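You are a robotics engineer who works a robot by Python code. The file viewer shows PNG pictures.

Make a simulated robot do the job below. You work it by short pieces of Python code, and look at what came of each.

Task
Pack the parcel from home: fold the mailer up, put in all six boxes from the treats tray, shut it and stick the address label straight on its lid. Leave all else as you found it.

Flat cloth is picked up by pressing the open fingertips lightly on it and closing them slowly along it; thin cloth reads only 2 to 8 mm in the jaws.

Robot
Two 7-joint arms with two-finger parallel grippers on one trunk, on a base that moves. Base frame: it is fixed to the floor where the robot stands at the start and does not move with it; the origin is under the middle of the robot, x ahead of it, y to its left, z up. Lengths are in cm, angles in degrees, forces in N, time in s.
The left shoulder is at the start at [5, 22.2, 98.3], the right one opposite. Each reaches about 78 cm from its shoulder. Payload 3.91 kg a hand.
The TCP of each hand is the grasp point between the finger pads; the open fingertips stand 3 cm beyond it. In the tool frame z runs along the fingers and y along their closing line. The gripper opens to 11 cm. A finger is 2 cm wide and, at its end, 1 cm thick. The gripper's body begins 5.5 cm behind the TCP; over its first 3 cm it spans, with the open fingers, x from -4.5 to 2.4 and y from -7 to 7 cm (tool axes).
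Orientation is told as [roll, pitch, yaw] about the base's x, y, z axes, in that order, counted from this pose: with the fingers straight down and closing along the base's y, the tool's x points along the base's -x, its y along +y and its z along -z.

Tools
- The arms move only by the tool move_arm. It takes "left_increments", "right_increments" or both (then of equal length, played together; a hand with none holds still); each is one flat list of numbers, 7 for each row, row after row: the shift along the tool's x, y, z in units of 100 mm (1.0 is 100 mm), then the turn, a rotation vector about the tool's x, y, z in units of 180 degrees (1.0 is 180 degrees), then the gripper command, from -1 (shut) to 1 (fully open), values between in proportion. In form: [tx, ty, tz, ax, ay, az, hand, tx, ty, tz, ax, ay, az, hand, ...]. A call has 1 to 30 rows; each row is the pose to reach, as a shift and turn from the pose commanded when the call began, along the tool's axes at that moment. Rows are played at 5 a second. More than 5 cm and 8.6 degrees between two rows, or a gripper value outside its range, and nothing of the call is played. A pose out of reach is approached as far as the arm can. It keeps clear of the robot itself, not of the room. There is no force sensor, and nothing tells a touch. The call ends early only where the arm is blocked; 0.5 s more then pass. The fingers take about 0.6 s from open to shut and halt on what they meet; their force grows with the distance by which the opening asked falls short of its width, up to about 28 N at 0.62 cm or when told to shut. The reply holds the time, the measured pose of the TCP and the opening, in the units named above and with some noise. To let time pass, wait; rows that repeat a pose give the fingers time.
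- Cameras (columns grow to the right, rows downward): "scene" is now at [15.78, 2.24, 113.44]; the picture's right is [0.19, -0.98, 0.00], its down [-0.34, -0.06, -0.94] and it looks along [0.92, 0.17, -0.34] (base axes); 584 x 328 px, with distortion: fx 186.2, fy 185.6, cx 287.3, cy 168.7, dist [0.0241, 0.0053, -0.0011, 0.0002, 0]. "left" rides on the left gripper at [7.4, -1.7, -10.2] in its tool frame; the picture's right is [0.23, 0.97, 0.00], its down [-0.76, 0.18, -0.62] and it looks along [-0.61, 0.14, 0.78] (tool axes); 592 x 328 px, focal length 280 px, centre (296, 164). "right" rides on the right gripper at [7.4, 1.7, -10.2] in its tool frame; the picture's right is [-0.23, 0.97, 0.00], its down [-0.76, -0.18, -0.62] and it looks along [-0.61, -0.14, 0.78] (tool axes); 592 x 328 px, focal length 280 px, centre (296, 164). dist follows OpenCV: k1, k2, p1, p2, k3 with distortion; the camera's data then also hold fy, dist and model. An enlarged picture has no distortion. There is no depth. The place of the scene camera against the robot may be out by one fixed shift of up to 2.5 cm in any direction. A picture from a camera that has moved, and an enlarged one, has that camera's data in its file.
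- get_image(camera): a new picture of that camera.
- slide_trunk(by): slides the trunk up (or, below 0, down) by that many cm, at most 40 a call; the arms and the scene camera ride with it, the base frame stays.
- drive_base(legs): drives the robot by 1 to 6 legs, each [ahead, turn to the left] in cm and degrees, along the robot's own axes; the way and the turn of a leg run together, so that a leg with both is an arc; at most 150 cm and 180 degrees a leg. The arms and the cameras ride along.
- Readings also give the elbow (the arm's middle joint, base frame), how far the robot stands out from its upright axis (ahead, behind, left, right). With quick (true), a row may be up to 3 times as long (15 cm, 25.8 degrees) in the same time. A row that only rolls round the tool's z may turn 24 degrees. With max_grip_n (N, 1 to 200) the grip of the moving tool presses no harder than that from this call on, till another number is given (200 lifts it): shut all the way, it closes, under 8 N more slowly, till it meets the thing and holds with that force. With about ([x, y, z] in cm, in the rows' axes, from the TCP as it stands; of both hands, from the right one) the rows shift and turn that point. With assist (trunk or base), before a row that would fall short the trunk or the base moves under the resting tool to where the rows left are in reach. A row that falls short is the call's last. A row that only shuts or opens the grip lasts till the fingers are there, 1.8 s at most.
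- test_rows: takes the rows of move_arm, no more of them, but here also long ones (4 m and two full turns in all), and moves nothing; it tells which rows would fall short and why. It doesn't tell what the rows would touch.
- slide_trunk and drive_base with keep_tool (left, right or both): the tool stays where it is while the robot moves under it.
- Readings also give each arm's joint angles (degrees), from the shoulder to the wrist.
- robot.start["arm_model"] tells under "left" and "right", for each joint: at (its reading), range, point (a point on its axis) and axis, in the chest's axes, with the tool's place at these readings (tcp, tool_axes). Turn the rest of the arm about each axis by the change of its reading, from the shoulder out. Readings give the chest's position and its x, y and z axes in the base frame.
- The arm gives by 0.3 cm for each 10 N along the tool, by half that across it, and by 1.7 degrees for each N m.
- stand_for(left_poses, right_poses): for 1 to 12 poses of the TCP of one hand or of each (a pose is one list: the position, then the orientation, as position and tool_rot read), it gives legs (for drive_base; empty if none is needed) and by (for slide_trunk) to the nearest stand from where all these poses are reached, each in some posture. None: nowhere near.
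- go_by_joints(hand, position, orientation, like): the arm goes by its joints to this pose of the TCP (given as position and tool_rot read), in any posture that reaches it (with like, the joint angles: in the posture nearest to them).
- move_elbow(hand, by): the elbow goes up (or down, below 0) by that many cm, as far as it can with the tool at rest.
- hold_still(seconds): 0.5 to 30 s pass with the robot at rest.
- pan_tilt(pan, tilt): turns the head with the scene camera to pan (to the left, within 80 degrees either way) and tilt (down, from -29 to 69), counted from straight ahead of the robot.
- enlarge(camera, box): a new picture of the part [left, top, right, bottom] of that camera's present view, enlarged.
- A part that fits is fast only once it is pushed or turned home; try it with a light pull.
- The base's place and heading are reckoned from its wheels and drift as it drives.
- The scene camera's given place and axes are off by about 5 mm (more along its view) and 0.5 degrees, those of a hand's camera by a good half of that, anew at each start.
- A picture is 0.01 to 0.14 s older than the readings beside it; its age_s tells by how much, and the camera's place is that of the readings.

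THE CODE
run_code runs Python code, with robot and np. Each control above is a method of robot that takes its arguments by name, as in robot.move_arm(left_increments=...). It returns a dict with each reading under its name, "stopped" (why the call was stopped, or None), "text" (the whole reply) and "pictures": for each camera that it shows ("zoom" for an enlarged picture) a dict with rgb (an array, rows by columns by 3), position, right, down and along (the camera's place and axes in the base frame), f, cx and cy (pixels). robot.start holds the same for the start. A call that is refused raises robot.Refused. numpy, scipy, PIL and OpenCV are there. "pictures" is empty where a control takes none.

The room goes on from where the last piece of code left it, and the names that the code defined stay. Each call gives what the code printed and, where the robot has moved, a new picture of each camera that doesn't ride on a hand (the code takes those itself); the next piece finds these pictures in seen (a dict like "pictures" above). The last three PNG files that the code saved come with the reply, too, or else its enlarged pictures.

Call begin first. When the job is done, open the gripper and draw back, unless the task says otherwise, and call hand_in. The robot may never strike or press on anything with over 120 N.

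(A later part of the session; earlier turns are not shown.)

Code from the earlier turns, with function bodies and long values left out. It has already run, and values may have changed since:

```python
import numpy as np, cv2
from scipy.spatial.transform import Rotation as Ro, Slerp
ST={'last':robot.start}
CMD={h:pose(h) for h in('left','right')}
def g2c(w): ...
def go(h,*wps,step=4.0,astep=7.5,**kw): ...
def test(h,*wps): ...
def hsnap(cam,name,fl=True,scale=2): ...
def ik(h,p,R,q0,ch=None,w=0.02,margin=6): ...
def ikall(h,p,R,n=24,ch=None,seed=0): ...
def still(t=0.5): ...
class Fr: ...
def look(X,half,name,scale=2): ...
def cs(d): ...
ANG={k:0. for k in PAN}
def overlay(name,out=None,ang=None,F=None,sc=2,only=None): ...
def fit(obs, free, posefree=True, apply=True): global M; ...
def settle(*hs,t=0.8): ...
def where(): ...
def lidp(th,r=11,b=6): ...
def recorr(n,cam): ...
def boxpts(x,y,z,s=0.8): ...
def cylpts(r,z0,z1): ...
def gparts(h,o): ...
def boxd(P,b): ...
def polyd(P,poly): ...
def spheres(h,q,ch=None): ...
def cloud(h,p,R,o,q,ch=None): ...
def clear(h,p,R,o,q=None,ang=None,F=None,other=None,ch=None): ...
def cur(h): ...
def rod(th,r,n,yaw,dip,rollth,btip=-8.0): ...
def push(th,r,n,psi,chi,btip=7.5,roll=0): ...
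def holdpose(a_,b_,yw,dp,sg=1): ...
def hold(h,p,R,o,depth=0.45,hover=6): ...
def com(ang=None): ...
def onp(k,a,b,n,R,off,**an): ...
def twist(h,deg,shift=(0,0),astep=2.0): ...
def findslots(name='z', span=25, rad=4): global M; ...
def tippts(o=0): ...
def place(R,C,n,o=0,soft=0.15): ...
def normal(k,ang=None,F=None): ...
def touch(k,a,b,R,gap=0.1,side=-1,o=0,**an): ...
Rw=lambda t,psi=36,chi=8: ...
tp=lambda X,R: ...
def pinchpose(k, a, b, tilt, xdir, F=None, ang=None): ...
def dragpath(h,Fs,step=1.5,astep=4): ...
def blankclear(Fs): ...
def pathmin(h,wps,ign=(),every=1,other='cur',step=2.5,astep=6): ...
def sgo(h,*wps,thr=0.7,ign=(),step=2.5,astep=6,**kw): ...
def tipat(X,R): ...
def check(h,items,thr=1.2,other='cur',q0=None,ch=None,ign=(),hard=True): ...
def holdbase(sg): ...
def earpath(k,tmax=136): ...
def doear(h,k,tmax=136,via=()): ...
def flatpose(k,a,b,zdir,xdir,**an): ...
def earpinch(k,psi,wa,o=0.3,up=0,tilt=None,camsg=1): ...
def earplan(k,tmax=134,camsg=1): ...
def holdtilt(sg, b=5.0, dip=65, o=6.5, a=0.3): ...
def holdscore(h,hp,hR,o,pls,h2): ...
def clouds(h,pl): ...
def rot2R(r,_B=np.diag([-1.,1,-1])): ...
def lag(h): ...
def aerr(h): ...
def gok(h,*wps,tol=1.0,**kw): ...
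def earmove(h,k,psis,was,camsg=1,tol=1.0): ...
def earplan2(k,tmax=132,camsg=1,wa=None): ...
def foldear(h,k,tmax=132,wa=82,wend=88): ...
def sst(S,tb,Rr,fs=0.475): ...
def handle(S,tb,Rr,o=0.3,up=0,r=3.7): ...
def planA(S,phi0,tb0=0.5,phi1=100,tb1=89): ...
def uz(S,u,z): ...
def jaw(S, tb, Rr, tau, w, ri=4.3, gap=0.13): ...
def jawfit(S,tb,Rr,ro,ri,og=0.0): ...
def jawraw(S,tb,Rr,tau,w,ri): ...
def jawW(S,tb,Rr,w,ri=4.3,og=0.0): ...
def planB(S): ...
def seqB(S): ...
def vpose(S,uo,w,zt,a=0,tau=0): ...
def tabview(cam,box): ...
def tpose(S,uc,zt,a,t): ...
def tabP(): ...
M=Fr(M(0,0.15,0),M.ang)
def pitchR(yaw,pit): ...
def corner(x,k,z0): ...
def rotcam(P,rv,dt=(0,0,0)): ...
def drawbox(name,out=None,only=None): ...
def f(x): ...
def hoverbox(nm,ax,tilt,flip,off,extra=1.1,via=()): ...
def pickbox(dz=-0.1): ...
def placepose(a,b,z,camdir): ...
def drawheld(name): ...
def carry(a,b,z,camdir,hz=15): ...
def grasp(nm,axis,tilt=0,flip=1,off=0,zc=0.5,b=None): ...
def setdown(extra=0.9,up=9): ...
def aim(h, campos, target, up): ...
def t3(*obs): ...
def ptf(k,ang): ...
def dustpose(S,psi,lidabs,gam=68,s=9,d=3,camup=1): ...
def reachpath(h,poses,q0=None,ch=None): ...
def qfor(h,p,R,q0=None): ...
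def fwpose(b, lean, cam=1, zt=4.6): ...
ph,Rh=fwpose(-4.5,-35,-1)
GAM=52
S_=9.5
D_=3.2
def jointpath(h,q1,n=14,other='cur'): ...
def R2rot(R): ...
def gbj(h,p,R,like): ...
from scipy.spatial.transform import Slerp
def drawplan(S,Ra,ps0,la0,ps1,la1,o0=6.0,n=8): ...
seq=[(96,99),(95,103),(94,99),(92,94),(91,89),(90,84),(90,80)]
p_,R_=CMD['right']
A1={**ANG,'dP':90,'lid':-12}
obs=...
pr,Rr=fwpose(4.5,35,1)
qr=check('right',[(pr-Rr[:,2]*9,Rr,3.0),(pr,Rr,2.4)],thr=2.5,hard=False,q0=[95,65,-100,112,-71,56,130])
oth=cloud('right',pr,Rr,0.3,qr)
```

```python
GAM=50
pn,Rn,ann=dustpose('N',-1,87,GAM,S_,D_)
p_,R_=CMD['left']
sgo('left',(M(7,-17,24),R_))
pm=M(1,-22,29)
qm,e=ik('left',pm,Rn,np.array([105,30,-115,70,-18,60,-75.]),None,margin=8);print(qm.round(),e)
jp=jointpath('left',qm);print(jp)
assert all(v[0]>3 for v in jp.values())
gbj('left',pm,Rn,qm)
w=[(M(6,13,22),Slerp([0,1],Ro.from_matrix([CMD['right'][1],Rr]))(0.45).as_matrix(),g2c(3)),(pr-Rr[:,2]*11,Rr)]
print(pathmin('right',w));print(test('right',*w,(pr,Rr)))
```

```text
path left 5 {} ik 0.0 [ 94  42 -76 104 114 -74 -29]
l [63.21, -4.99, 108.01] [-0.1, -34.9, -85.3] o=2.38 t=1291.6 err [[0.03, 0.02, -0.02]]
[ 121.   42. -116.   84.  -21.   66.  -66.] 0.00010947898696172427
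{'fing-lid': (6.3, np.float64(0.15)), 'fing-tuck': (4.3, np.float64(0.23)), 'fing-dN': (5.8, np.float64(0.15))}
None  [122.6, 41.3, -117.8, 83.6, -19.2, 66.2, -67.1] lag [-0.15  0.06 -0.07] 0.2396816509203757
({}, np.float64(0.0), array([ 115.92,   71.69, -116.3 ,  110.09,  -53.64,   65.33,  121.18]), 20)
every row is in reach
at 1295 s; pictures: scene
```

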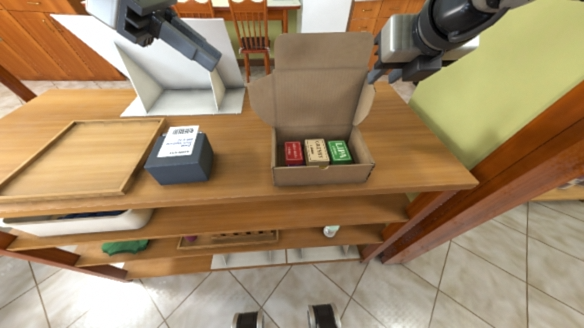

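```python
sgo('right',*w)
sgo('right',(pr-Rr[:,2]*4.5,Rr),step=2)
sgo('left',(pn-Rn[:,2]*7,Rn,g2c(5)))
settle('left','right')
print(test('left',(pn,Rn),*[dustpose('N',ps,la,GAM,S_,D_)[:2] for ps,la in ((15,88),(30,88),(45,90),(60,92),(75,95),(90,95),(110,95),(122,95),(133,95))]))
hsnap('left','hl');overlay('hl')
hsnap('right','hr');overlay('hr')
look(M(-3,-3,14),22,'z1');overlay('z1')
```

```text
path right 20 {} ik 0.0 [ 116   72 -116  110  -54   65  121]
r [64.96, -34.5, 99.76] [0.0, -34.9, 94.8] o=3.04 t=1299.8 err [[-0.02, -0.0, -0.34]]
  path right 4 {'fing-front': (1.4, 3)} ik 0.0 [ 107   66 -116  112  -59   54  124]
r [64.83, -30.89, 94.62] [-0.1, -34.8, 94.9] o=3.04 t=1301.2 err [[0.15, -0.11, -0.15]]
  path left 5 {} ik 0.0 [ 107   25 -116   50  -17   76  -79]
l [78.45, 0.72, 107.62] [4.7, 50.0, 97.0] o=4.98 t=1302.7 err [[0.03, -0.15, 0.16]]
every row is in reach
at 1303 s; pictures: scene, hr_o.png, z1.png, z1_o.png
```

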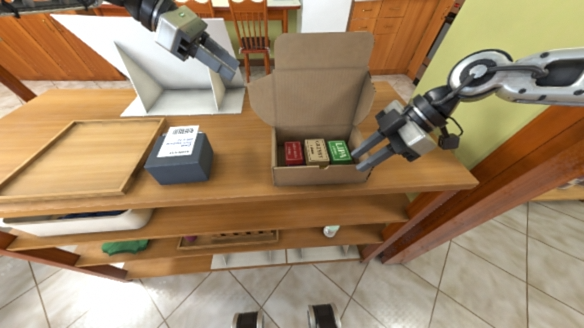

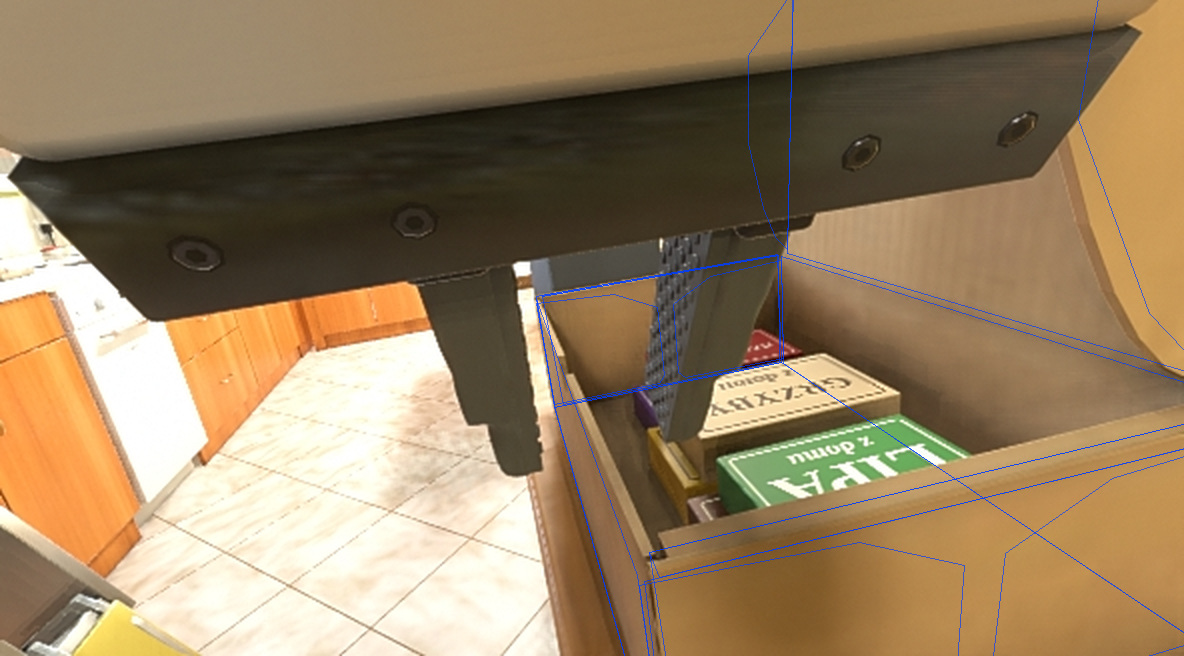

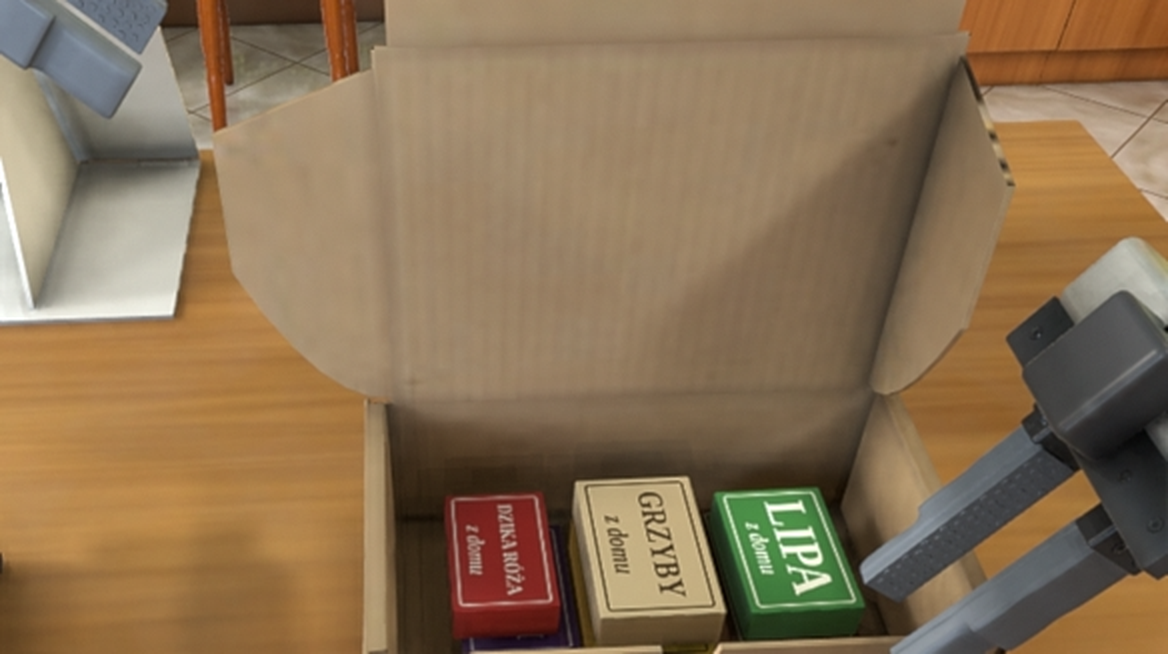

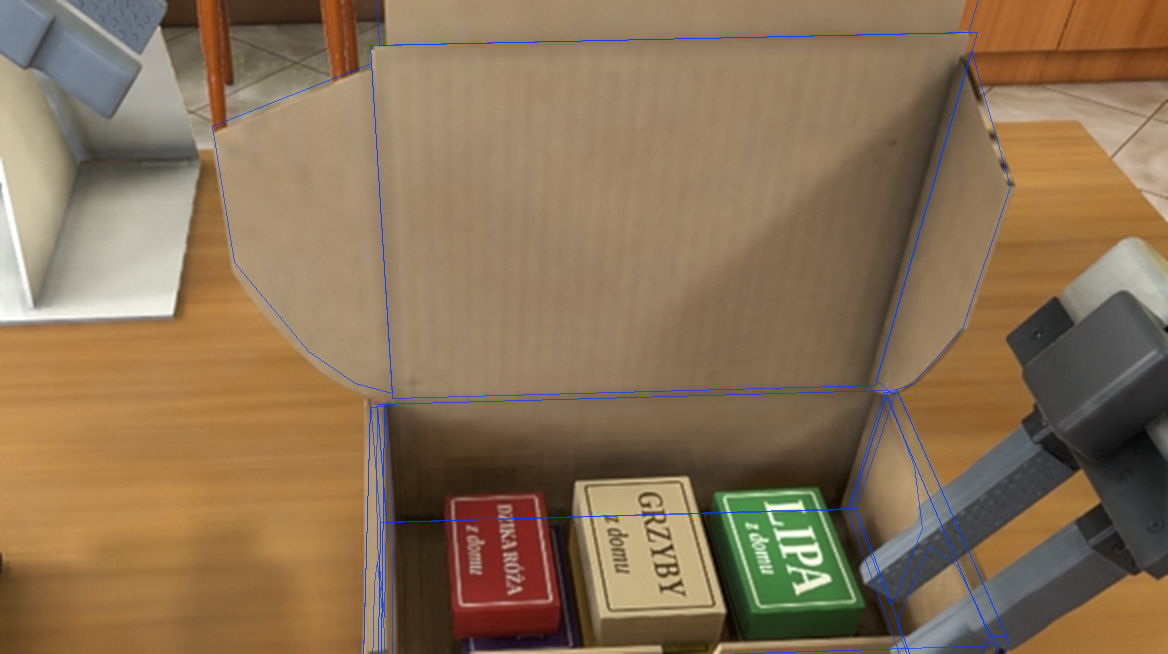

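```python
gok('right',(None,None,g2c(2.4)),(pr,Rr),step=1.5)
settle('right')
go('right',(None,None,-1),max_grip_n=16);still(0.5)
print(ST['last']['right_opening'],M.R.T@lag('right'))
gok('left',(pn,Rn,g2c(4)),step=2)
settle('left')
hsnap('left','hl');overlay('hl')
look(M(-3,-3,14),22,'z1');overlay('z1')
```

```text
right M [7.61 6.08 6.85] lag [ 0.06 -0.14 -0.21] aerr 0.3 o 2.35
r [64.46, -28.08, 90.92] [-0.2, -34.8, 94.6] o=0.29 t=1306.9 err [[0.03, 0.0, 0.01]]
0.29 [-0.03  0.    0.01]
   left M [ -8.35 -16.23  19.04] lag [-0.03  0.06  0.1 ] aerr 0.1 o 3.97
at 1310 s; pictures: scene, hl_o.png, z1.png, z1_o.png
```

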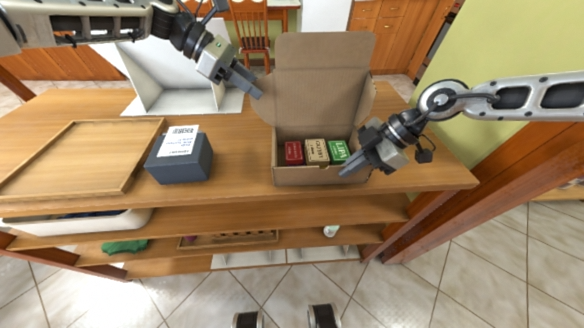

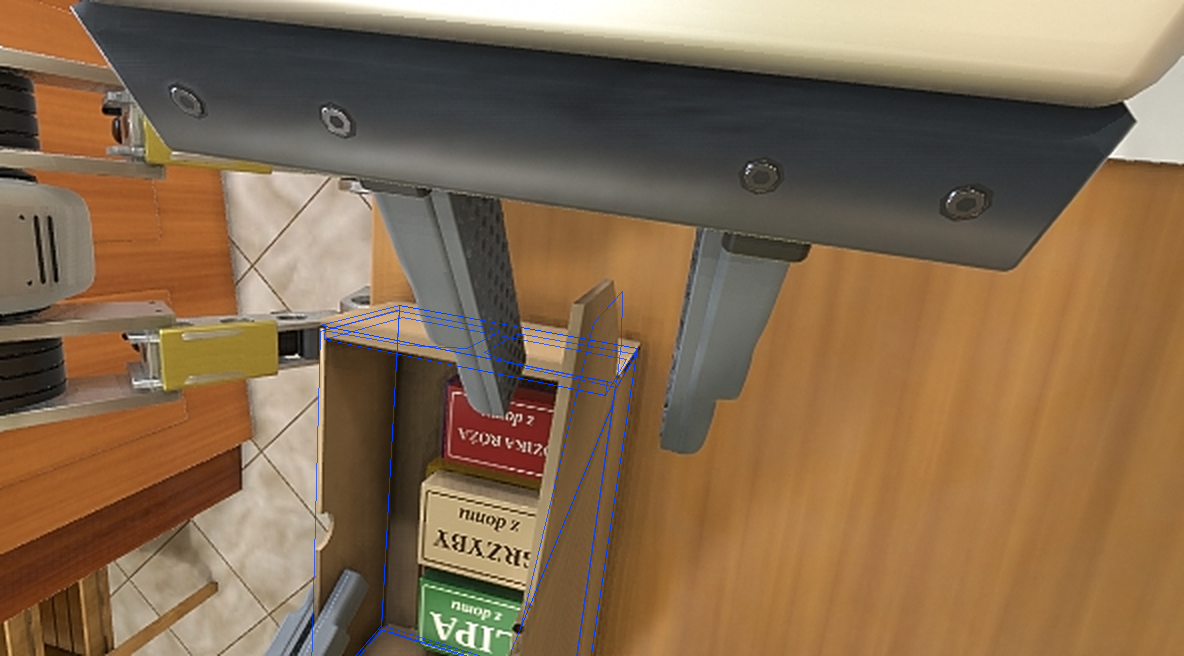

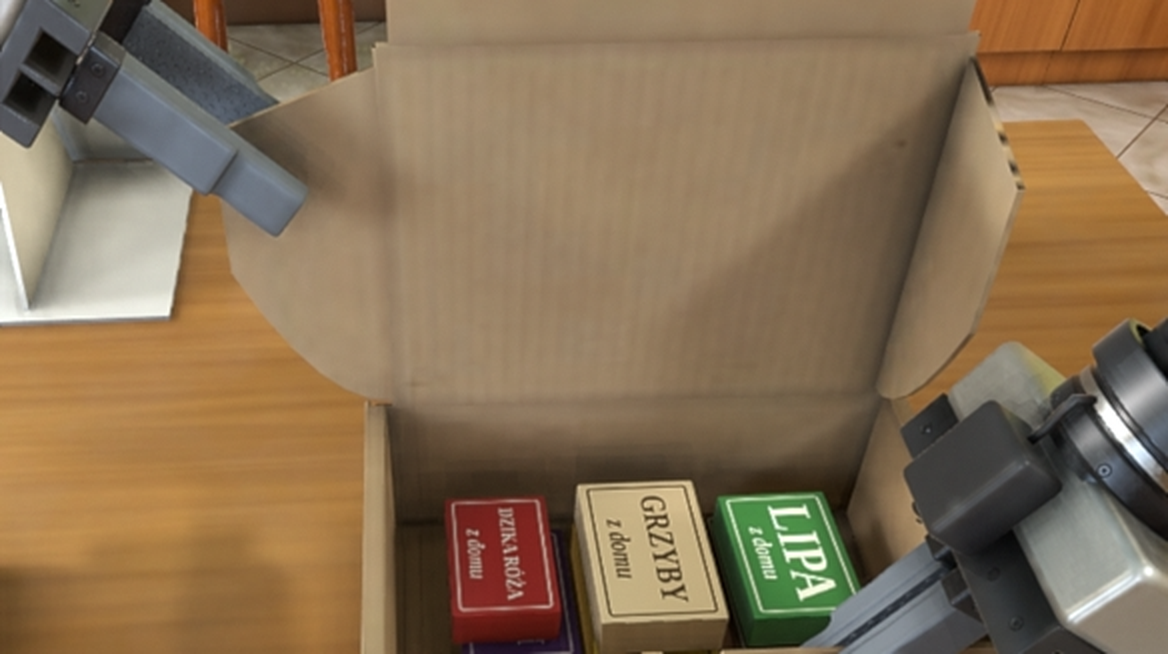

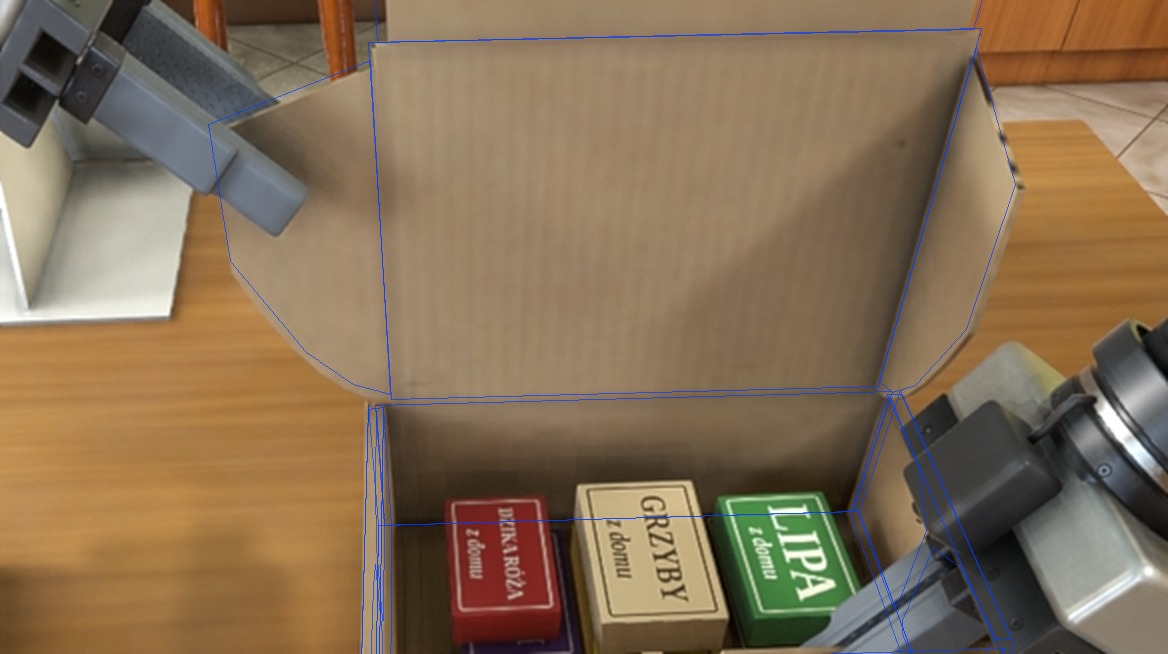

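```python
go('left',(None,None,-1),max_grip_n=14);still(0.5)
print('open',ST['last']['left_opening'],M.R.T@lag('left'),M.R.T@lag('right'))
for lo,hi in ((3,31),(34,62),(65,93)):
    seq=[(ps,np.interp(ps,[10,70],[87,94])) for ps in range(lo,hi,3)]
    gok('left',*[dustpose('N',ps,la,GAM,S_,D_)[:2] for ps,la in seq],astep=6)
    print(ST['last']['left_joint angles'],M.R.T@lag('right'),ST['last']['left_opening'])
still(0.5)
A1={**ANG,**dustpose('N',*seq[-1])[2]}
hsnap('left','hl');overlay('hl',ang=A1)
look(M(-3,-3,14),22,'z1');overlay('z1',ang=A1)
```

```text
l [78.56, -4.44, 103.09] [4.8, 49.9, 97.2] o=0.27 t=1311.3 err [[0.01, 0.09, 0.01]]
open 0.27 [-0.12 -0.05 -0.04] [-0.   -0.06  0.12]
   left M [ -5.08 -15.61  19.04] lag [-0.07 -0.05  0.05] aerr 0.7 o 0.26
[122.3, 29.4, -132.8, 94.2, -24.2, 20.0, -44.6] [ 0.01 -0.06  0.13] 0.26
   left M [ -2.14 -13.46  18.74] lag [0.1  0.01 0.04] aerr 0.5 o 0.2
[95.8, 34.8, -94.9, 114.1, -132.7, 55.6, 63.0] [ 0.02 -0.07  0.13] 0.2
   left M [ -1.19 -10.63  18.66] lag [ 0.17 -0.02  0.11] aerr 0.7 o 0.2
[93.8, 15.3, -93.7, 109.1, -141.9, 90.0, 94.8] [ 0.02 -0.06  0.13] 0.2
at 1321 s; pictures: scene, hl_o.png, z1.png, z1_o.png
```

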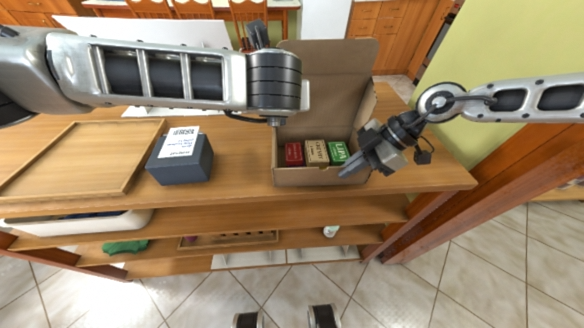

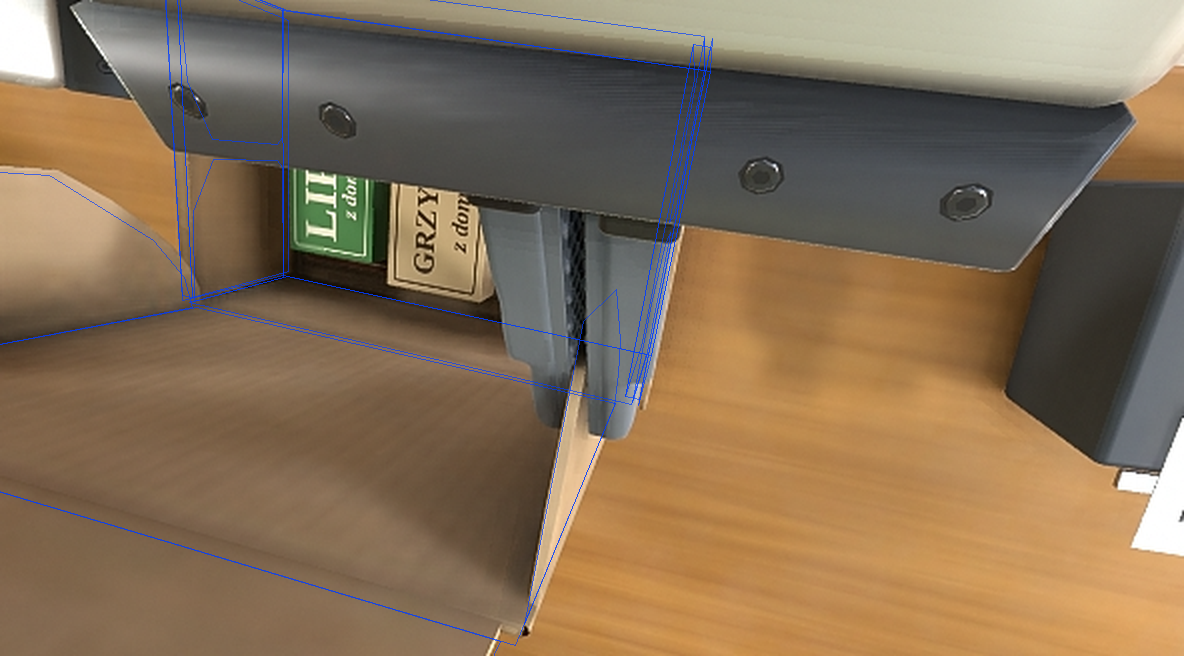

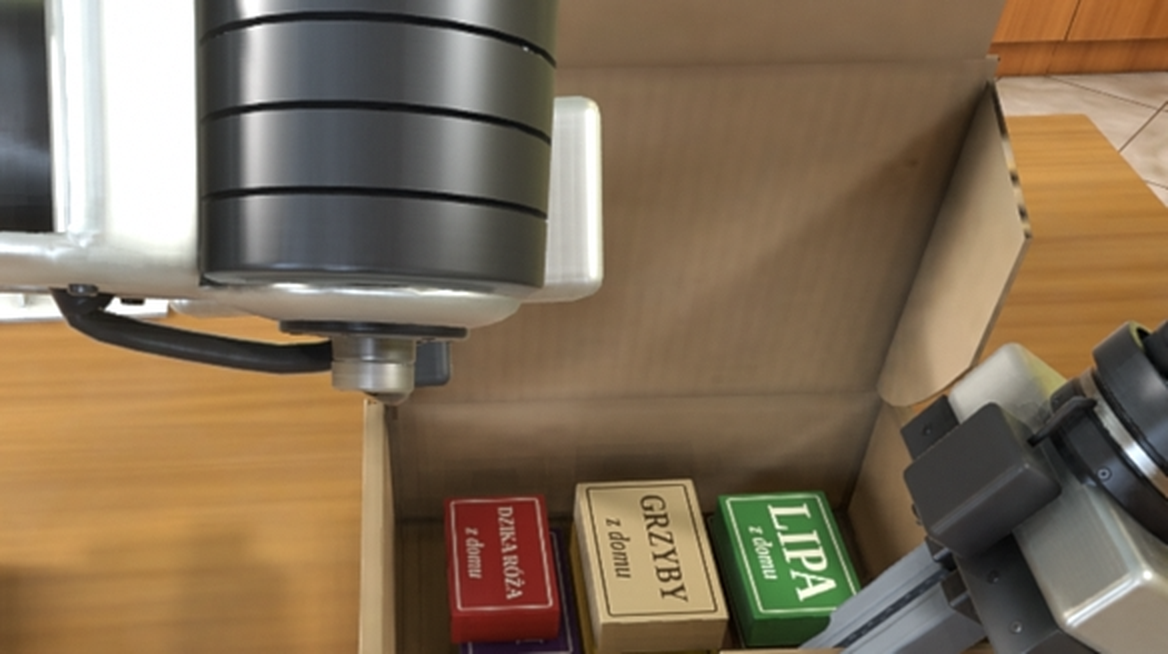

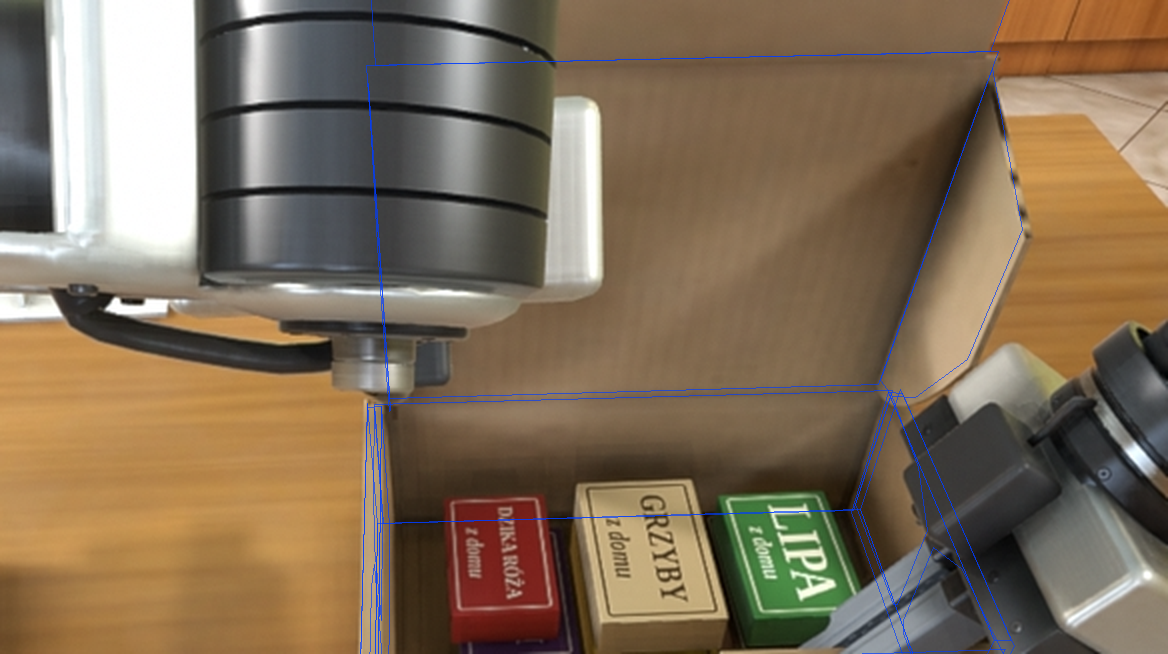

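```python
seq=[(ps,94) for ps in range(96,133,4)]
check('left',[dustpose('N',ps,la,GAM,S_,D_)[:2]+(0.3,dustpose('N',ps,la)[2]) for ps,la in seq[1::2]],thr=3,ign=('fing-dN','fing-lid'))
t_=test('left',*[dustpose('N',ps,la,GAM,S_,D_)[:2] for ps,la in seq]);print(t_)
assert 'every row' in t_
gok('left',*[dustpose('N',ps,la,GAM,S_,D_)[:2] for ps,la in seq],astep=6)
still(1.0)
print(ST['last']['left_joint angles'],M.R.T@lag('right'),ST['last']['left_opening'],aerr('left'))
A1={**ANG,**dustpose('N',*seq[-1])[2]}
hsnap('left','hl0');overlay('hl0',ang=A1)
seq=[(ps,np.interp(ps,[90,110],[88,94])) for ps in range(126,89,-6)]
gok('left',*[dustpose('N',ps,la,GAM,S_,D_)[:2] for ps,la in seq],astep=6)
still(0.5)
go('left',(None,None,g2c(1.0),3),(None,None,g2c(3.0),3),max_grip_n=200)
p_,R_=CMD['left']
gok('left',(p_-R_[:,2]*6,R_),step=2)
settle('left')
ANG['dN']=90
hsnap('left','hl');overlay('hl')
hsnap('right','hr')
look(M(-3,-3,14),22,'z1');overlay('z1')
```

```text
0  [  93   10  -93  103 -141   96  100] {}
1  [  93    4  -93   97 -140  102  104] {}
2  [  92   -1  -92   90 -139  107  108] {}
3  [  92   -6  -91   82 -138  111  111] {}
4  [  92  -11  -92   72 -136  113  114] {'body-lid': 2.9, 'body-tuck': 2.0}
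every row is in reach
   left M [-2.62 -7.11 18.69] lag [0.14 0.01 0.04] aerr 0.1 o 0.2
[101.1, -11.8, -101.3, 72.7, -122.1, 106.9, 119.6] [ 0.02 -0.06  0.13] 0.2 0.04788594174875555
   left M [ -2.39 -10.74  19.19] lag [0.15 0.06 0.05] aerr 0.4 o 0.2
l [73.05, -10.27, 102.94] [0.2, 47.9, -175.0] o=2.99 t=1329.1 err [[-0.13, 0.17, -0.23]]
   left M [  2.05 -10.96  22.88] lag [ 0.12 -0.16 -0.28] aerr 0.3 o 2.99
at 1331 s; pictures: scene, hr.png, z1.png, z1_o.png
```

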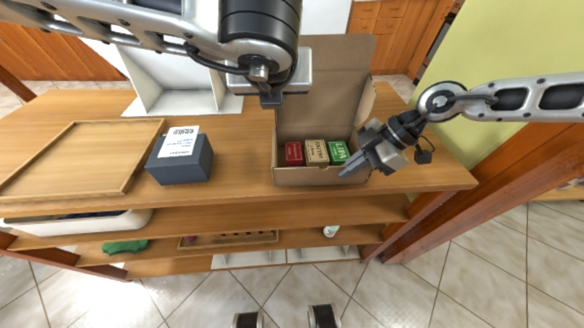

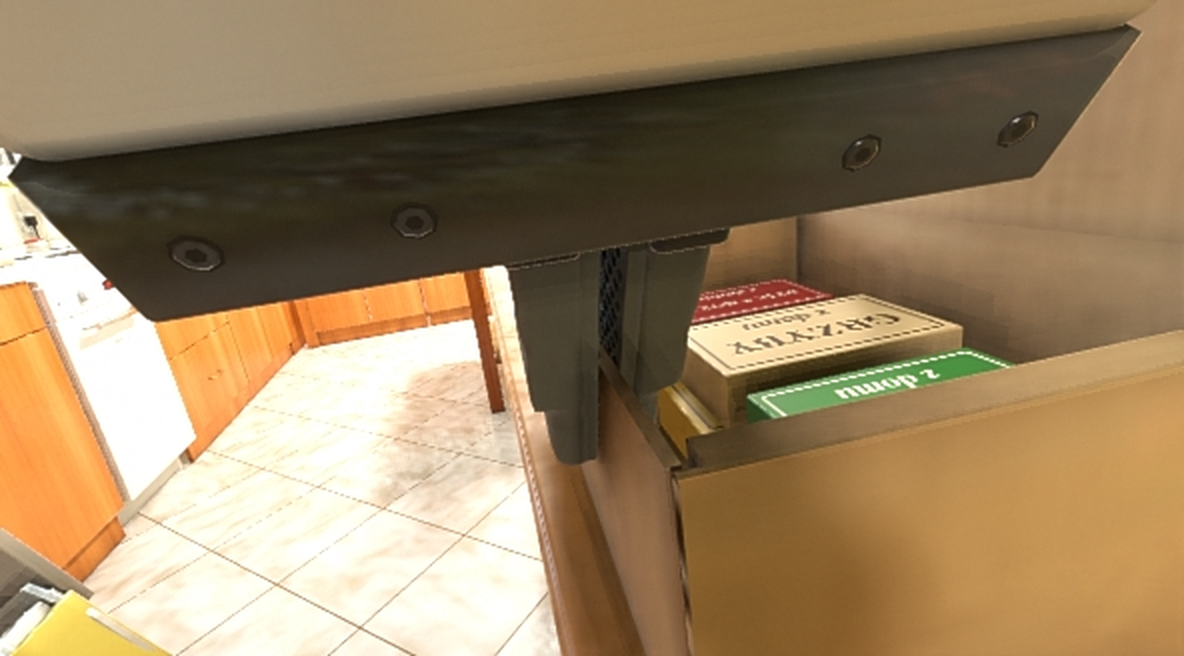

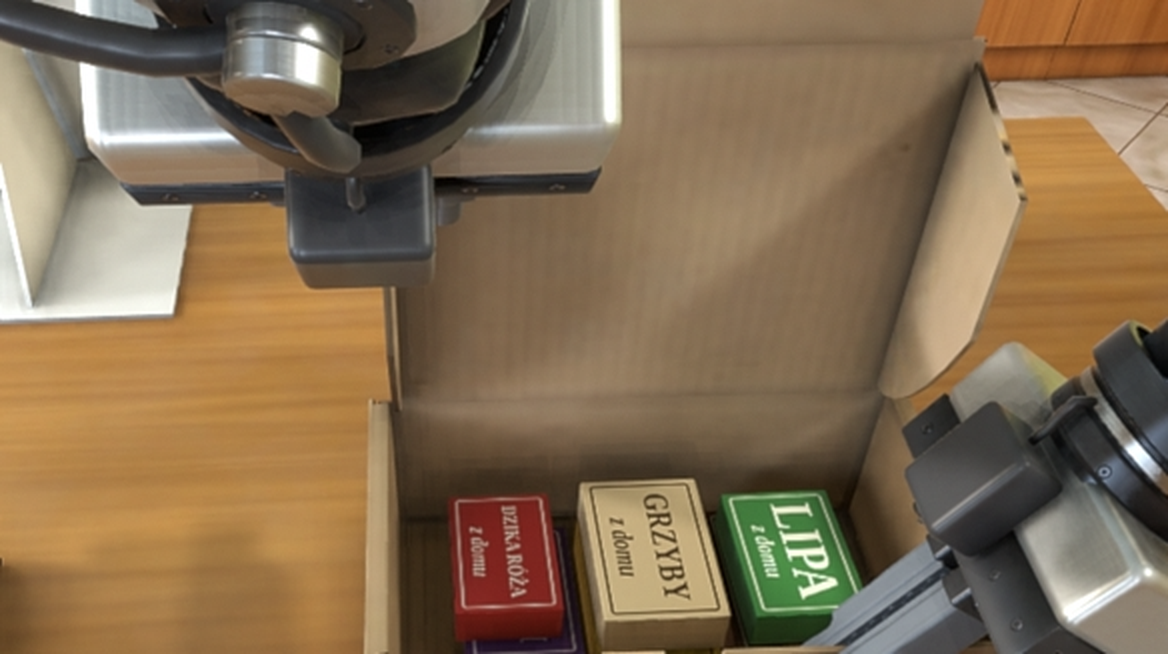

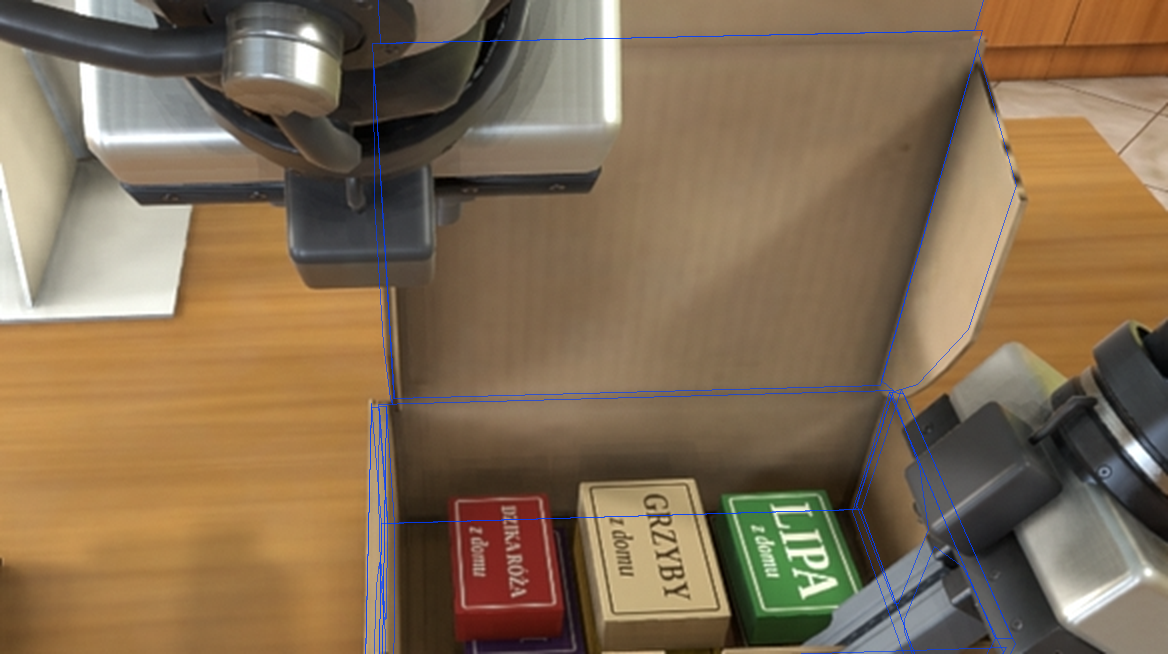

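View hl_o.png

```text
The path hl_o.png is not an absolute path, it should start with `/`. Maybe you meant /hl_o.png?
```

```python
overlay('hl')
def tuckpose(th,lidabs,b=0,r=3.0,tilt=0,cam=1):
    # pinch of tuck: tips at r from crease; tilt: lean of hand toward +b (deg) ; cam=+1 camera toward +b
    c,s=cs(tilt);an={'tuck':th,'lid':lidabs-ANG['back']}
    p,R=flatpose('tuck',-(29.3+r),b,[c,-s,0],[cam*s,cam*c,0],**an)
    return p,R,an
for h,sg in (('left',-1),):
  for tilt in (0,30,50,70):
    for cam in (1,-1):
        path=[(0,89),(20,89),(40,89),(60,89),(80,89),(100,89)]
        P_=[tuckpose(a,b,sg*(3 if tilt<60 else 7),3,sg*tilt,cam)[:2] for a,b in path]
        sol=ikall(h,*P_[2],n=10)
        for s_ in sol[:1]:
            r1=reachpath(h,P_[2::-1],s_[1])[::-1];r2=reachpath(h,P_[3:],s_[1]);r=r1+r2
            print(h,tilt,cam,[round(float(x[0]),1) for x in r],[int(x[1]) for x in r],r[0][2].round(),r[-1][2].round())
print(ST['last']['left_joint angles'])
```

```text
left 0 1 [3.2, 0.0, 0.0, 0.0, 0.0, 0.0] [2, 11, 21, 24, 6, 2] [109. -21. -90.  17. -78. 100. -53.] [ 111.  -15. -131.   98. -162.   99.   46.]
left 0 -1 [3.2, 0.0, 0.0, 0.0, 4.1, 10.3] [2, 8, 13, 3, 2, 2] [109. -21. -90.  17. -78. 100. 127.] [  93.    2.  -93.  100. -162.   93.  170.]
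left 30 1 [0.0, 0.0, 0.0, 0.0, 2.2, 0.7] [16, 33, 41, 25, 2, 2] [102.  -7. -77.  29. -69.  90. -52.] [  11.  -21.  -22.  109. -162.   32. -124.]
left 30 -1 [0.0, 0.0, 0.0, 0.0, 0.0, 0.0] [15, 31, 39, 37, 31, 34] [ 99.  -8. -62.  29.  95. -93. -52.] [ 65.  22. -85. 110. -30. -53.  -3.]
left 50 1 [0.0, 0.0, 0.0, 0.0, 0.0, 0.0] [31, 42, 49, 41, 9, 2] [ 97.   9. -80.  49. -52.  72. -54.] [  46.   23.  -55.  105. -162.   17.  -64.]
left 50 -1 [0.0, 0.0, 0.0, 0.0, 0.0, 0.0] [25, 33, 40, 39, 20, 5] [ 84.   2. -46.  49. -86.  86. 132.] [  45.   22.  -54.  105. -158.   18.  111.]
left 70 1 [0.0, 0.0, 0.0, 0.0, 0.0, 0.0] [45, 51, 56, 52, 34, 7] [ 93.  22. -89.  59. -24.  60. -72.] [  55.   32.  -56.   93.  -50.   25. -165.]
left 70 -1 [0.0, 0.0, 0.0, 0.0, 0.0, 0.0] [45, 51, 56, 52, 49, 50] [ 94.  22. -91.  59. -22.  59. 107.] [ 55.  32. -58.  93. -48.  25.  14.]
[110.8, 16.3, -97.9, 112.3, -120.3, 84.7, 97.6]
at 1331 s; pictures: hl_o.png
```

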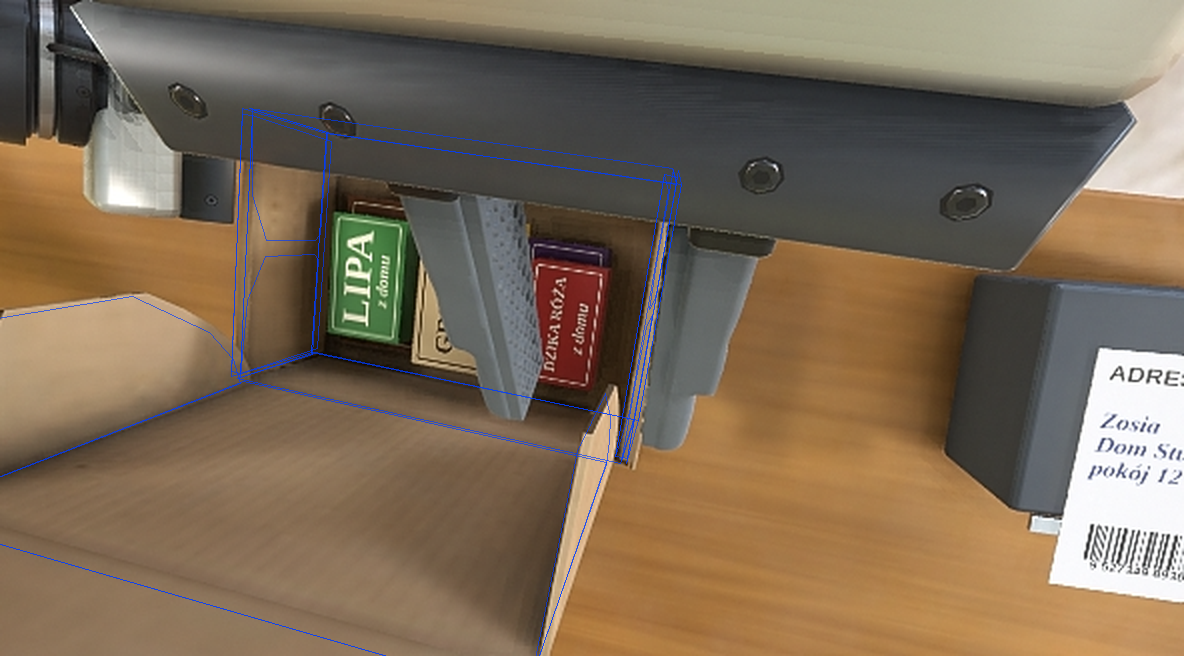

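```python
ANG.update({'lid':-0.8,'dN':90.0,'tuck':1.0})
la0=ANG['back']+ANG['lid']
for tilt in (48,58):
  for cam,q0 in ((1,[97,9,-80,49,-52,72,-54]),(-1,[90,12,-80,52,-45,70,120])):
    print(tilt,cam)
    its=[]
    for th in (0,20,40,60,80,90,102):
        p,R,an=tuckpose(th,la0,-2.0,3.4,-tilt,cam);its.append((p,R,0.3,an))
    check('left',its,thr=2.5,hard=False,ign=('fing-tuck',),q0=q0)
```

```text
48 1
0  [ 98   5 -81  44 -52  74 -54] {'body-tuck': 1.2}
1  [ 98  17 -83  72 -66  54 -50] {'body-tuck': 1.2}
2  [ 98  24 -88  91 -88  37 -41] {'body-tuck': 1.2}
3  [  86   28  -81  103 -127   34  -28] {'body-tuck': 1.2}
4  [  70   28  -74  108 -159   32  -28] {'body-tuck': 1.2, 'body-dN': 1.8}
5  [  51   22  -58  108 -162   30  -52] {'body-tuck': 1.2, 'body-dN': 1.3}
6  [  40   17  -50  105 -162   20  -74] {'fing-lid': 2.3, 'fing-dN': 2.4, 'body-tuck': 1.2, 'body-dN': 0.3}
48 -1
0  [ 99   5 -84  44 -49  73 126] {'body-tuck': 1.2}
1  [100  17 -86  72 -63  52 129] {'body-tuck': 1.2}
2  [101  24 -92  91 -85  34 139] {'body-tuck': 1.2}
3  [  88   28  -84  103 -127   33  154] {'body-tuck': 1.2}
4  [  71   28  -75  108 -160   31  154] {'body-tuck': 1.2, 'body-dN': 1.8}
5  [  51   22  -58  108 -162   30  128] {'body-tuck': 1.2, 'body-dN': 1.3}
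6  [  40   17  -50  105 -162   20  106] {'fing-lid': 2.3, 'fing-dN': 2.4, 'body-tuck': 1.2, 'body-dN': 0.3}
58 1
0  [ 93  10 -77  50 -49  68 -56] {'fing-lid': 2.5, 'body-tuck': 0.5}
1  [ 91  19 -78  73 -60  50 -59] {'fing-lid': 2.5, 'body-tuck': 0.5}
2  [ 90  26 -82  88 -75  34 -59] {'fing-lid': 2.5, 'body-tuck': 0.5}
3  [  84   30  -81   98 -104   23  -53] {'fing-lid': 2.5, 'body-tuck': 0.5, 'body-dN': 1.8}
4  [  69   29  -71  103 -131   19  -56] {'fing-lid': 2.5, 'body-tuck': 0.5, 'body-dN': 0.3}
5  [  62   29  -69  103 -141   14  -61] {'fing-lid': 2.5, 'fing-dN': 1.7, 'body-tuck': 0.5, 'body-dN': 0.2}
6  [  57   27  -67  100 -149    6  -68] {'fing-lid': 2.2, 'fing-dN': 1.1, 'body-tuck': 0.5, 'body-dN': -0.1}
58 -1
0  [ 94  10 -80  50 -46  67 123] {'fing-lid': 2.5, 'body-tuck': 0.5}
1  [ 93  20 -81  73 -57  49 120] {'fing-lid': 2.5, 'body-tuck': 0.5}
2  [ 92  26 -85  88 -72  32 119] {'fing-lid': 2.5, 'body-tuck': 0.5}
3  [  86   30  -84   98 -103   21  128] {'fing-lid': 2.5, 'body-tuck': 0.5, 'body-dN': 1.8}
4  [  69   30  -72  103 -132   18  125] {'fing-lid': 2.5, 'body-tuck': 0.5, 'body-dN': 0.3}
5  [  63   29  -69  103 -142   14  121] {'fing-lid': 2.5, 'fing-dN': 1.7, 'body-tuck': 0.5, 'body-dN': 0.2}
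6  [  57   27  -67  100 -151    6  113] {'fing-lid': 2.2, 'fing-dN': 1.1, 'body-tuck': 0.5, 'body-dN': -0.1}
at 1331 s; pictures: none, as the robot has not moved
```

```python
TB,TR,TT=-6.5,3.8,-44
for cam,q0 in ((1,[97,9,-80,49,-52,72,-54]),):
  for la1 in (89,78):
    its=[]
    for th in (0,20,40,60,80,90,102):
        p,R,an=tuckpose(th,np.interp(th,[40,102],[la0,la1]),TB,TR,TT,cam);its.append((p,R,0.3,an))
    check('left',its,thr=2.5,hard=False,ign=('fing-tuck',),q0=q0)
pt0,Rt0,_=tuckpose(3,la0,TB,TR,TT,1)
p_,R_=CMD['left']
Rm_=Slerp([0,1],Ro.from_matrix([R_,Rt0]))(0.5).as_matrix()
w=[(M(5,-14,29),R_),(M(1,-17,34),Rm_),(pt0-Rt0[:,2]*6.5,Rt0,g2c(5))]
print(pathmin('left',w))
print(test('left',*w,*[it[:2] for it in its]))
```

```text
0  [100  10 -82  46 -53  79 -54] {}
1  [100  23 -83  76 -66  58 -49] {}
2  [ 99  31 -87  95 -89  42 -40] {}
3  [  87   35  -81  109 -127   37  -27] {}
4  [  69   35  -73  115 -161   34  -25] {'fing-dN': 2.1}
5  [  45   27  -52  115 -162   32  -55] {'fing-dN': 1.2}
6  [  33   21  -44  111 -162   21  -76] {'fing-dN': 0.1}
0  [100  10 -82  46 -53  79 -54] {}
1  [100  23 -83  76 -66  58 -49] {}
2  [ 99  31 -87  95 -89  42 -40] {}
3  [  91   34  -84  105 -118   36  -30] {}
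4  [  77   34  -77  109 -148   33  -26] {'fing-dN': 2.1}
5  [  70   34  -74  110 -162   30  -26] {'fing-dN': 1.2}
6  [  49   27  -55  108 -162   27  -53] {'fing-dN': 0.1}
({}, np.float64(0.0), array([100.14,  14.63, -69.92,  49.07, -62.14,  86.12, -52.11]), 20)
every row is in reach
at 1331 s; pictures: scene
```

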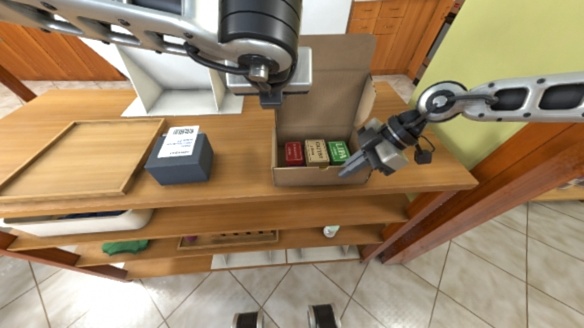

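```python
TB,TR,TT=-4.8,3.6,-43
def tk(th): return tuckpose(th,np.interp(th,[40,100],[la0,80]),TB,TR,TT,1)
its=[(tk(th)[0],tk(th)[1],0.3,tk(th)[2]) for th in (0,20,40,60,80,90,100)]
check('left',its,thr=2.5,hard=False,ign=('fing-tuck',),q0=[97,9,-80,49,-52,72,-54])
pt0,Rt0,_=tk(2)
Rm_=Slerp([0,1],Ro.from_matrix([R_,Rt0]))(0.5).as_matrix()
sgo('left',(M(5,-14,29),R_),(M(1,-16,34),Rm_),(pt0-Rt0[:,2]*6.0,Rt0,g2c(5)))
settle('left')
print(ST['last']['left_joint angles'],ST['last']['right_opening'])
print(test('left',*[it[:2] for it in its]))
hsnap('left','hl');overlay('hl')
look(M(-5,-2,20),22,'z1');overlay('z1')
```

```text
0  [101   7 -83  44 -54  78 -53] {}
1  [101  20 -85  74 -67  58 -47] {}
2  [100  27 -88  94 -91  42 -37] {}
3  [  92   31  -85  104 -123   37  -25] {}
4  [  78   31  -79  109 -154   36  -22] {}
5  [  62   28  -66  109 -162   35  -35] {'fing-dN': 1.9, 'body-dN': 2.5}
6  [  45   20  -50  108 -162   31  -61] {'fing-dN': 1.3, 'body-dN': 1.7}
  path left 20 {} ik 0.0 [100  11 -70  45 -63  86 -52]
l [78.55, -9.73, 116.45] [-0.6, 42.9, 93.9] o=5.0 t=1335.4 err [[0.04, 0.15, 0.06]]
[100.8, 10.4, -70.9, 44.7, -62.5, 86.5, -52.1] 0.29
every row is in reach
at 1336 s; pictures: scene, hl_o.png, z1.png, z1_o.png
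```

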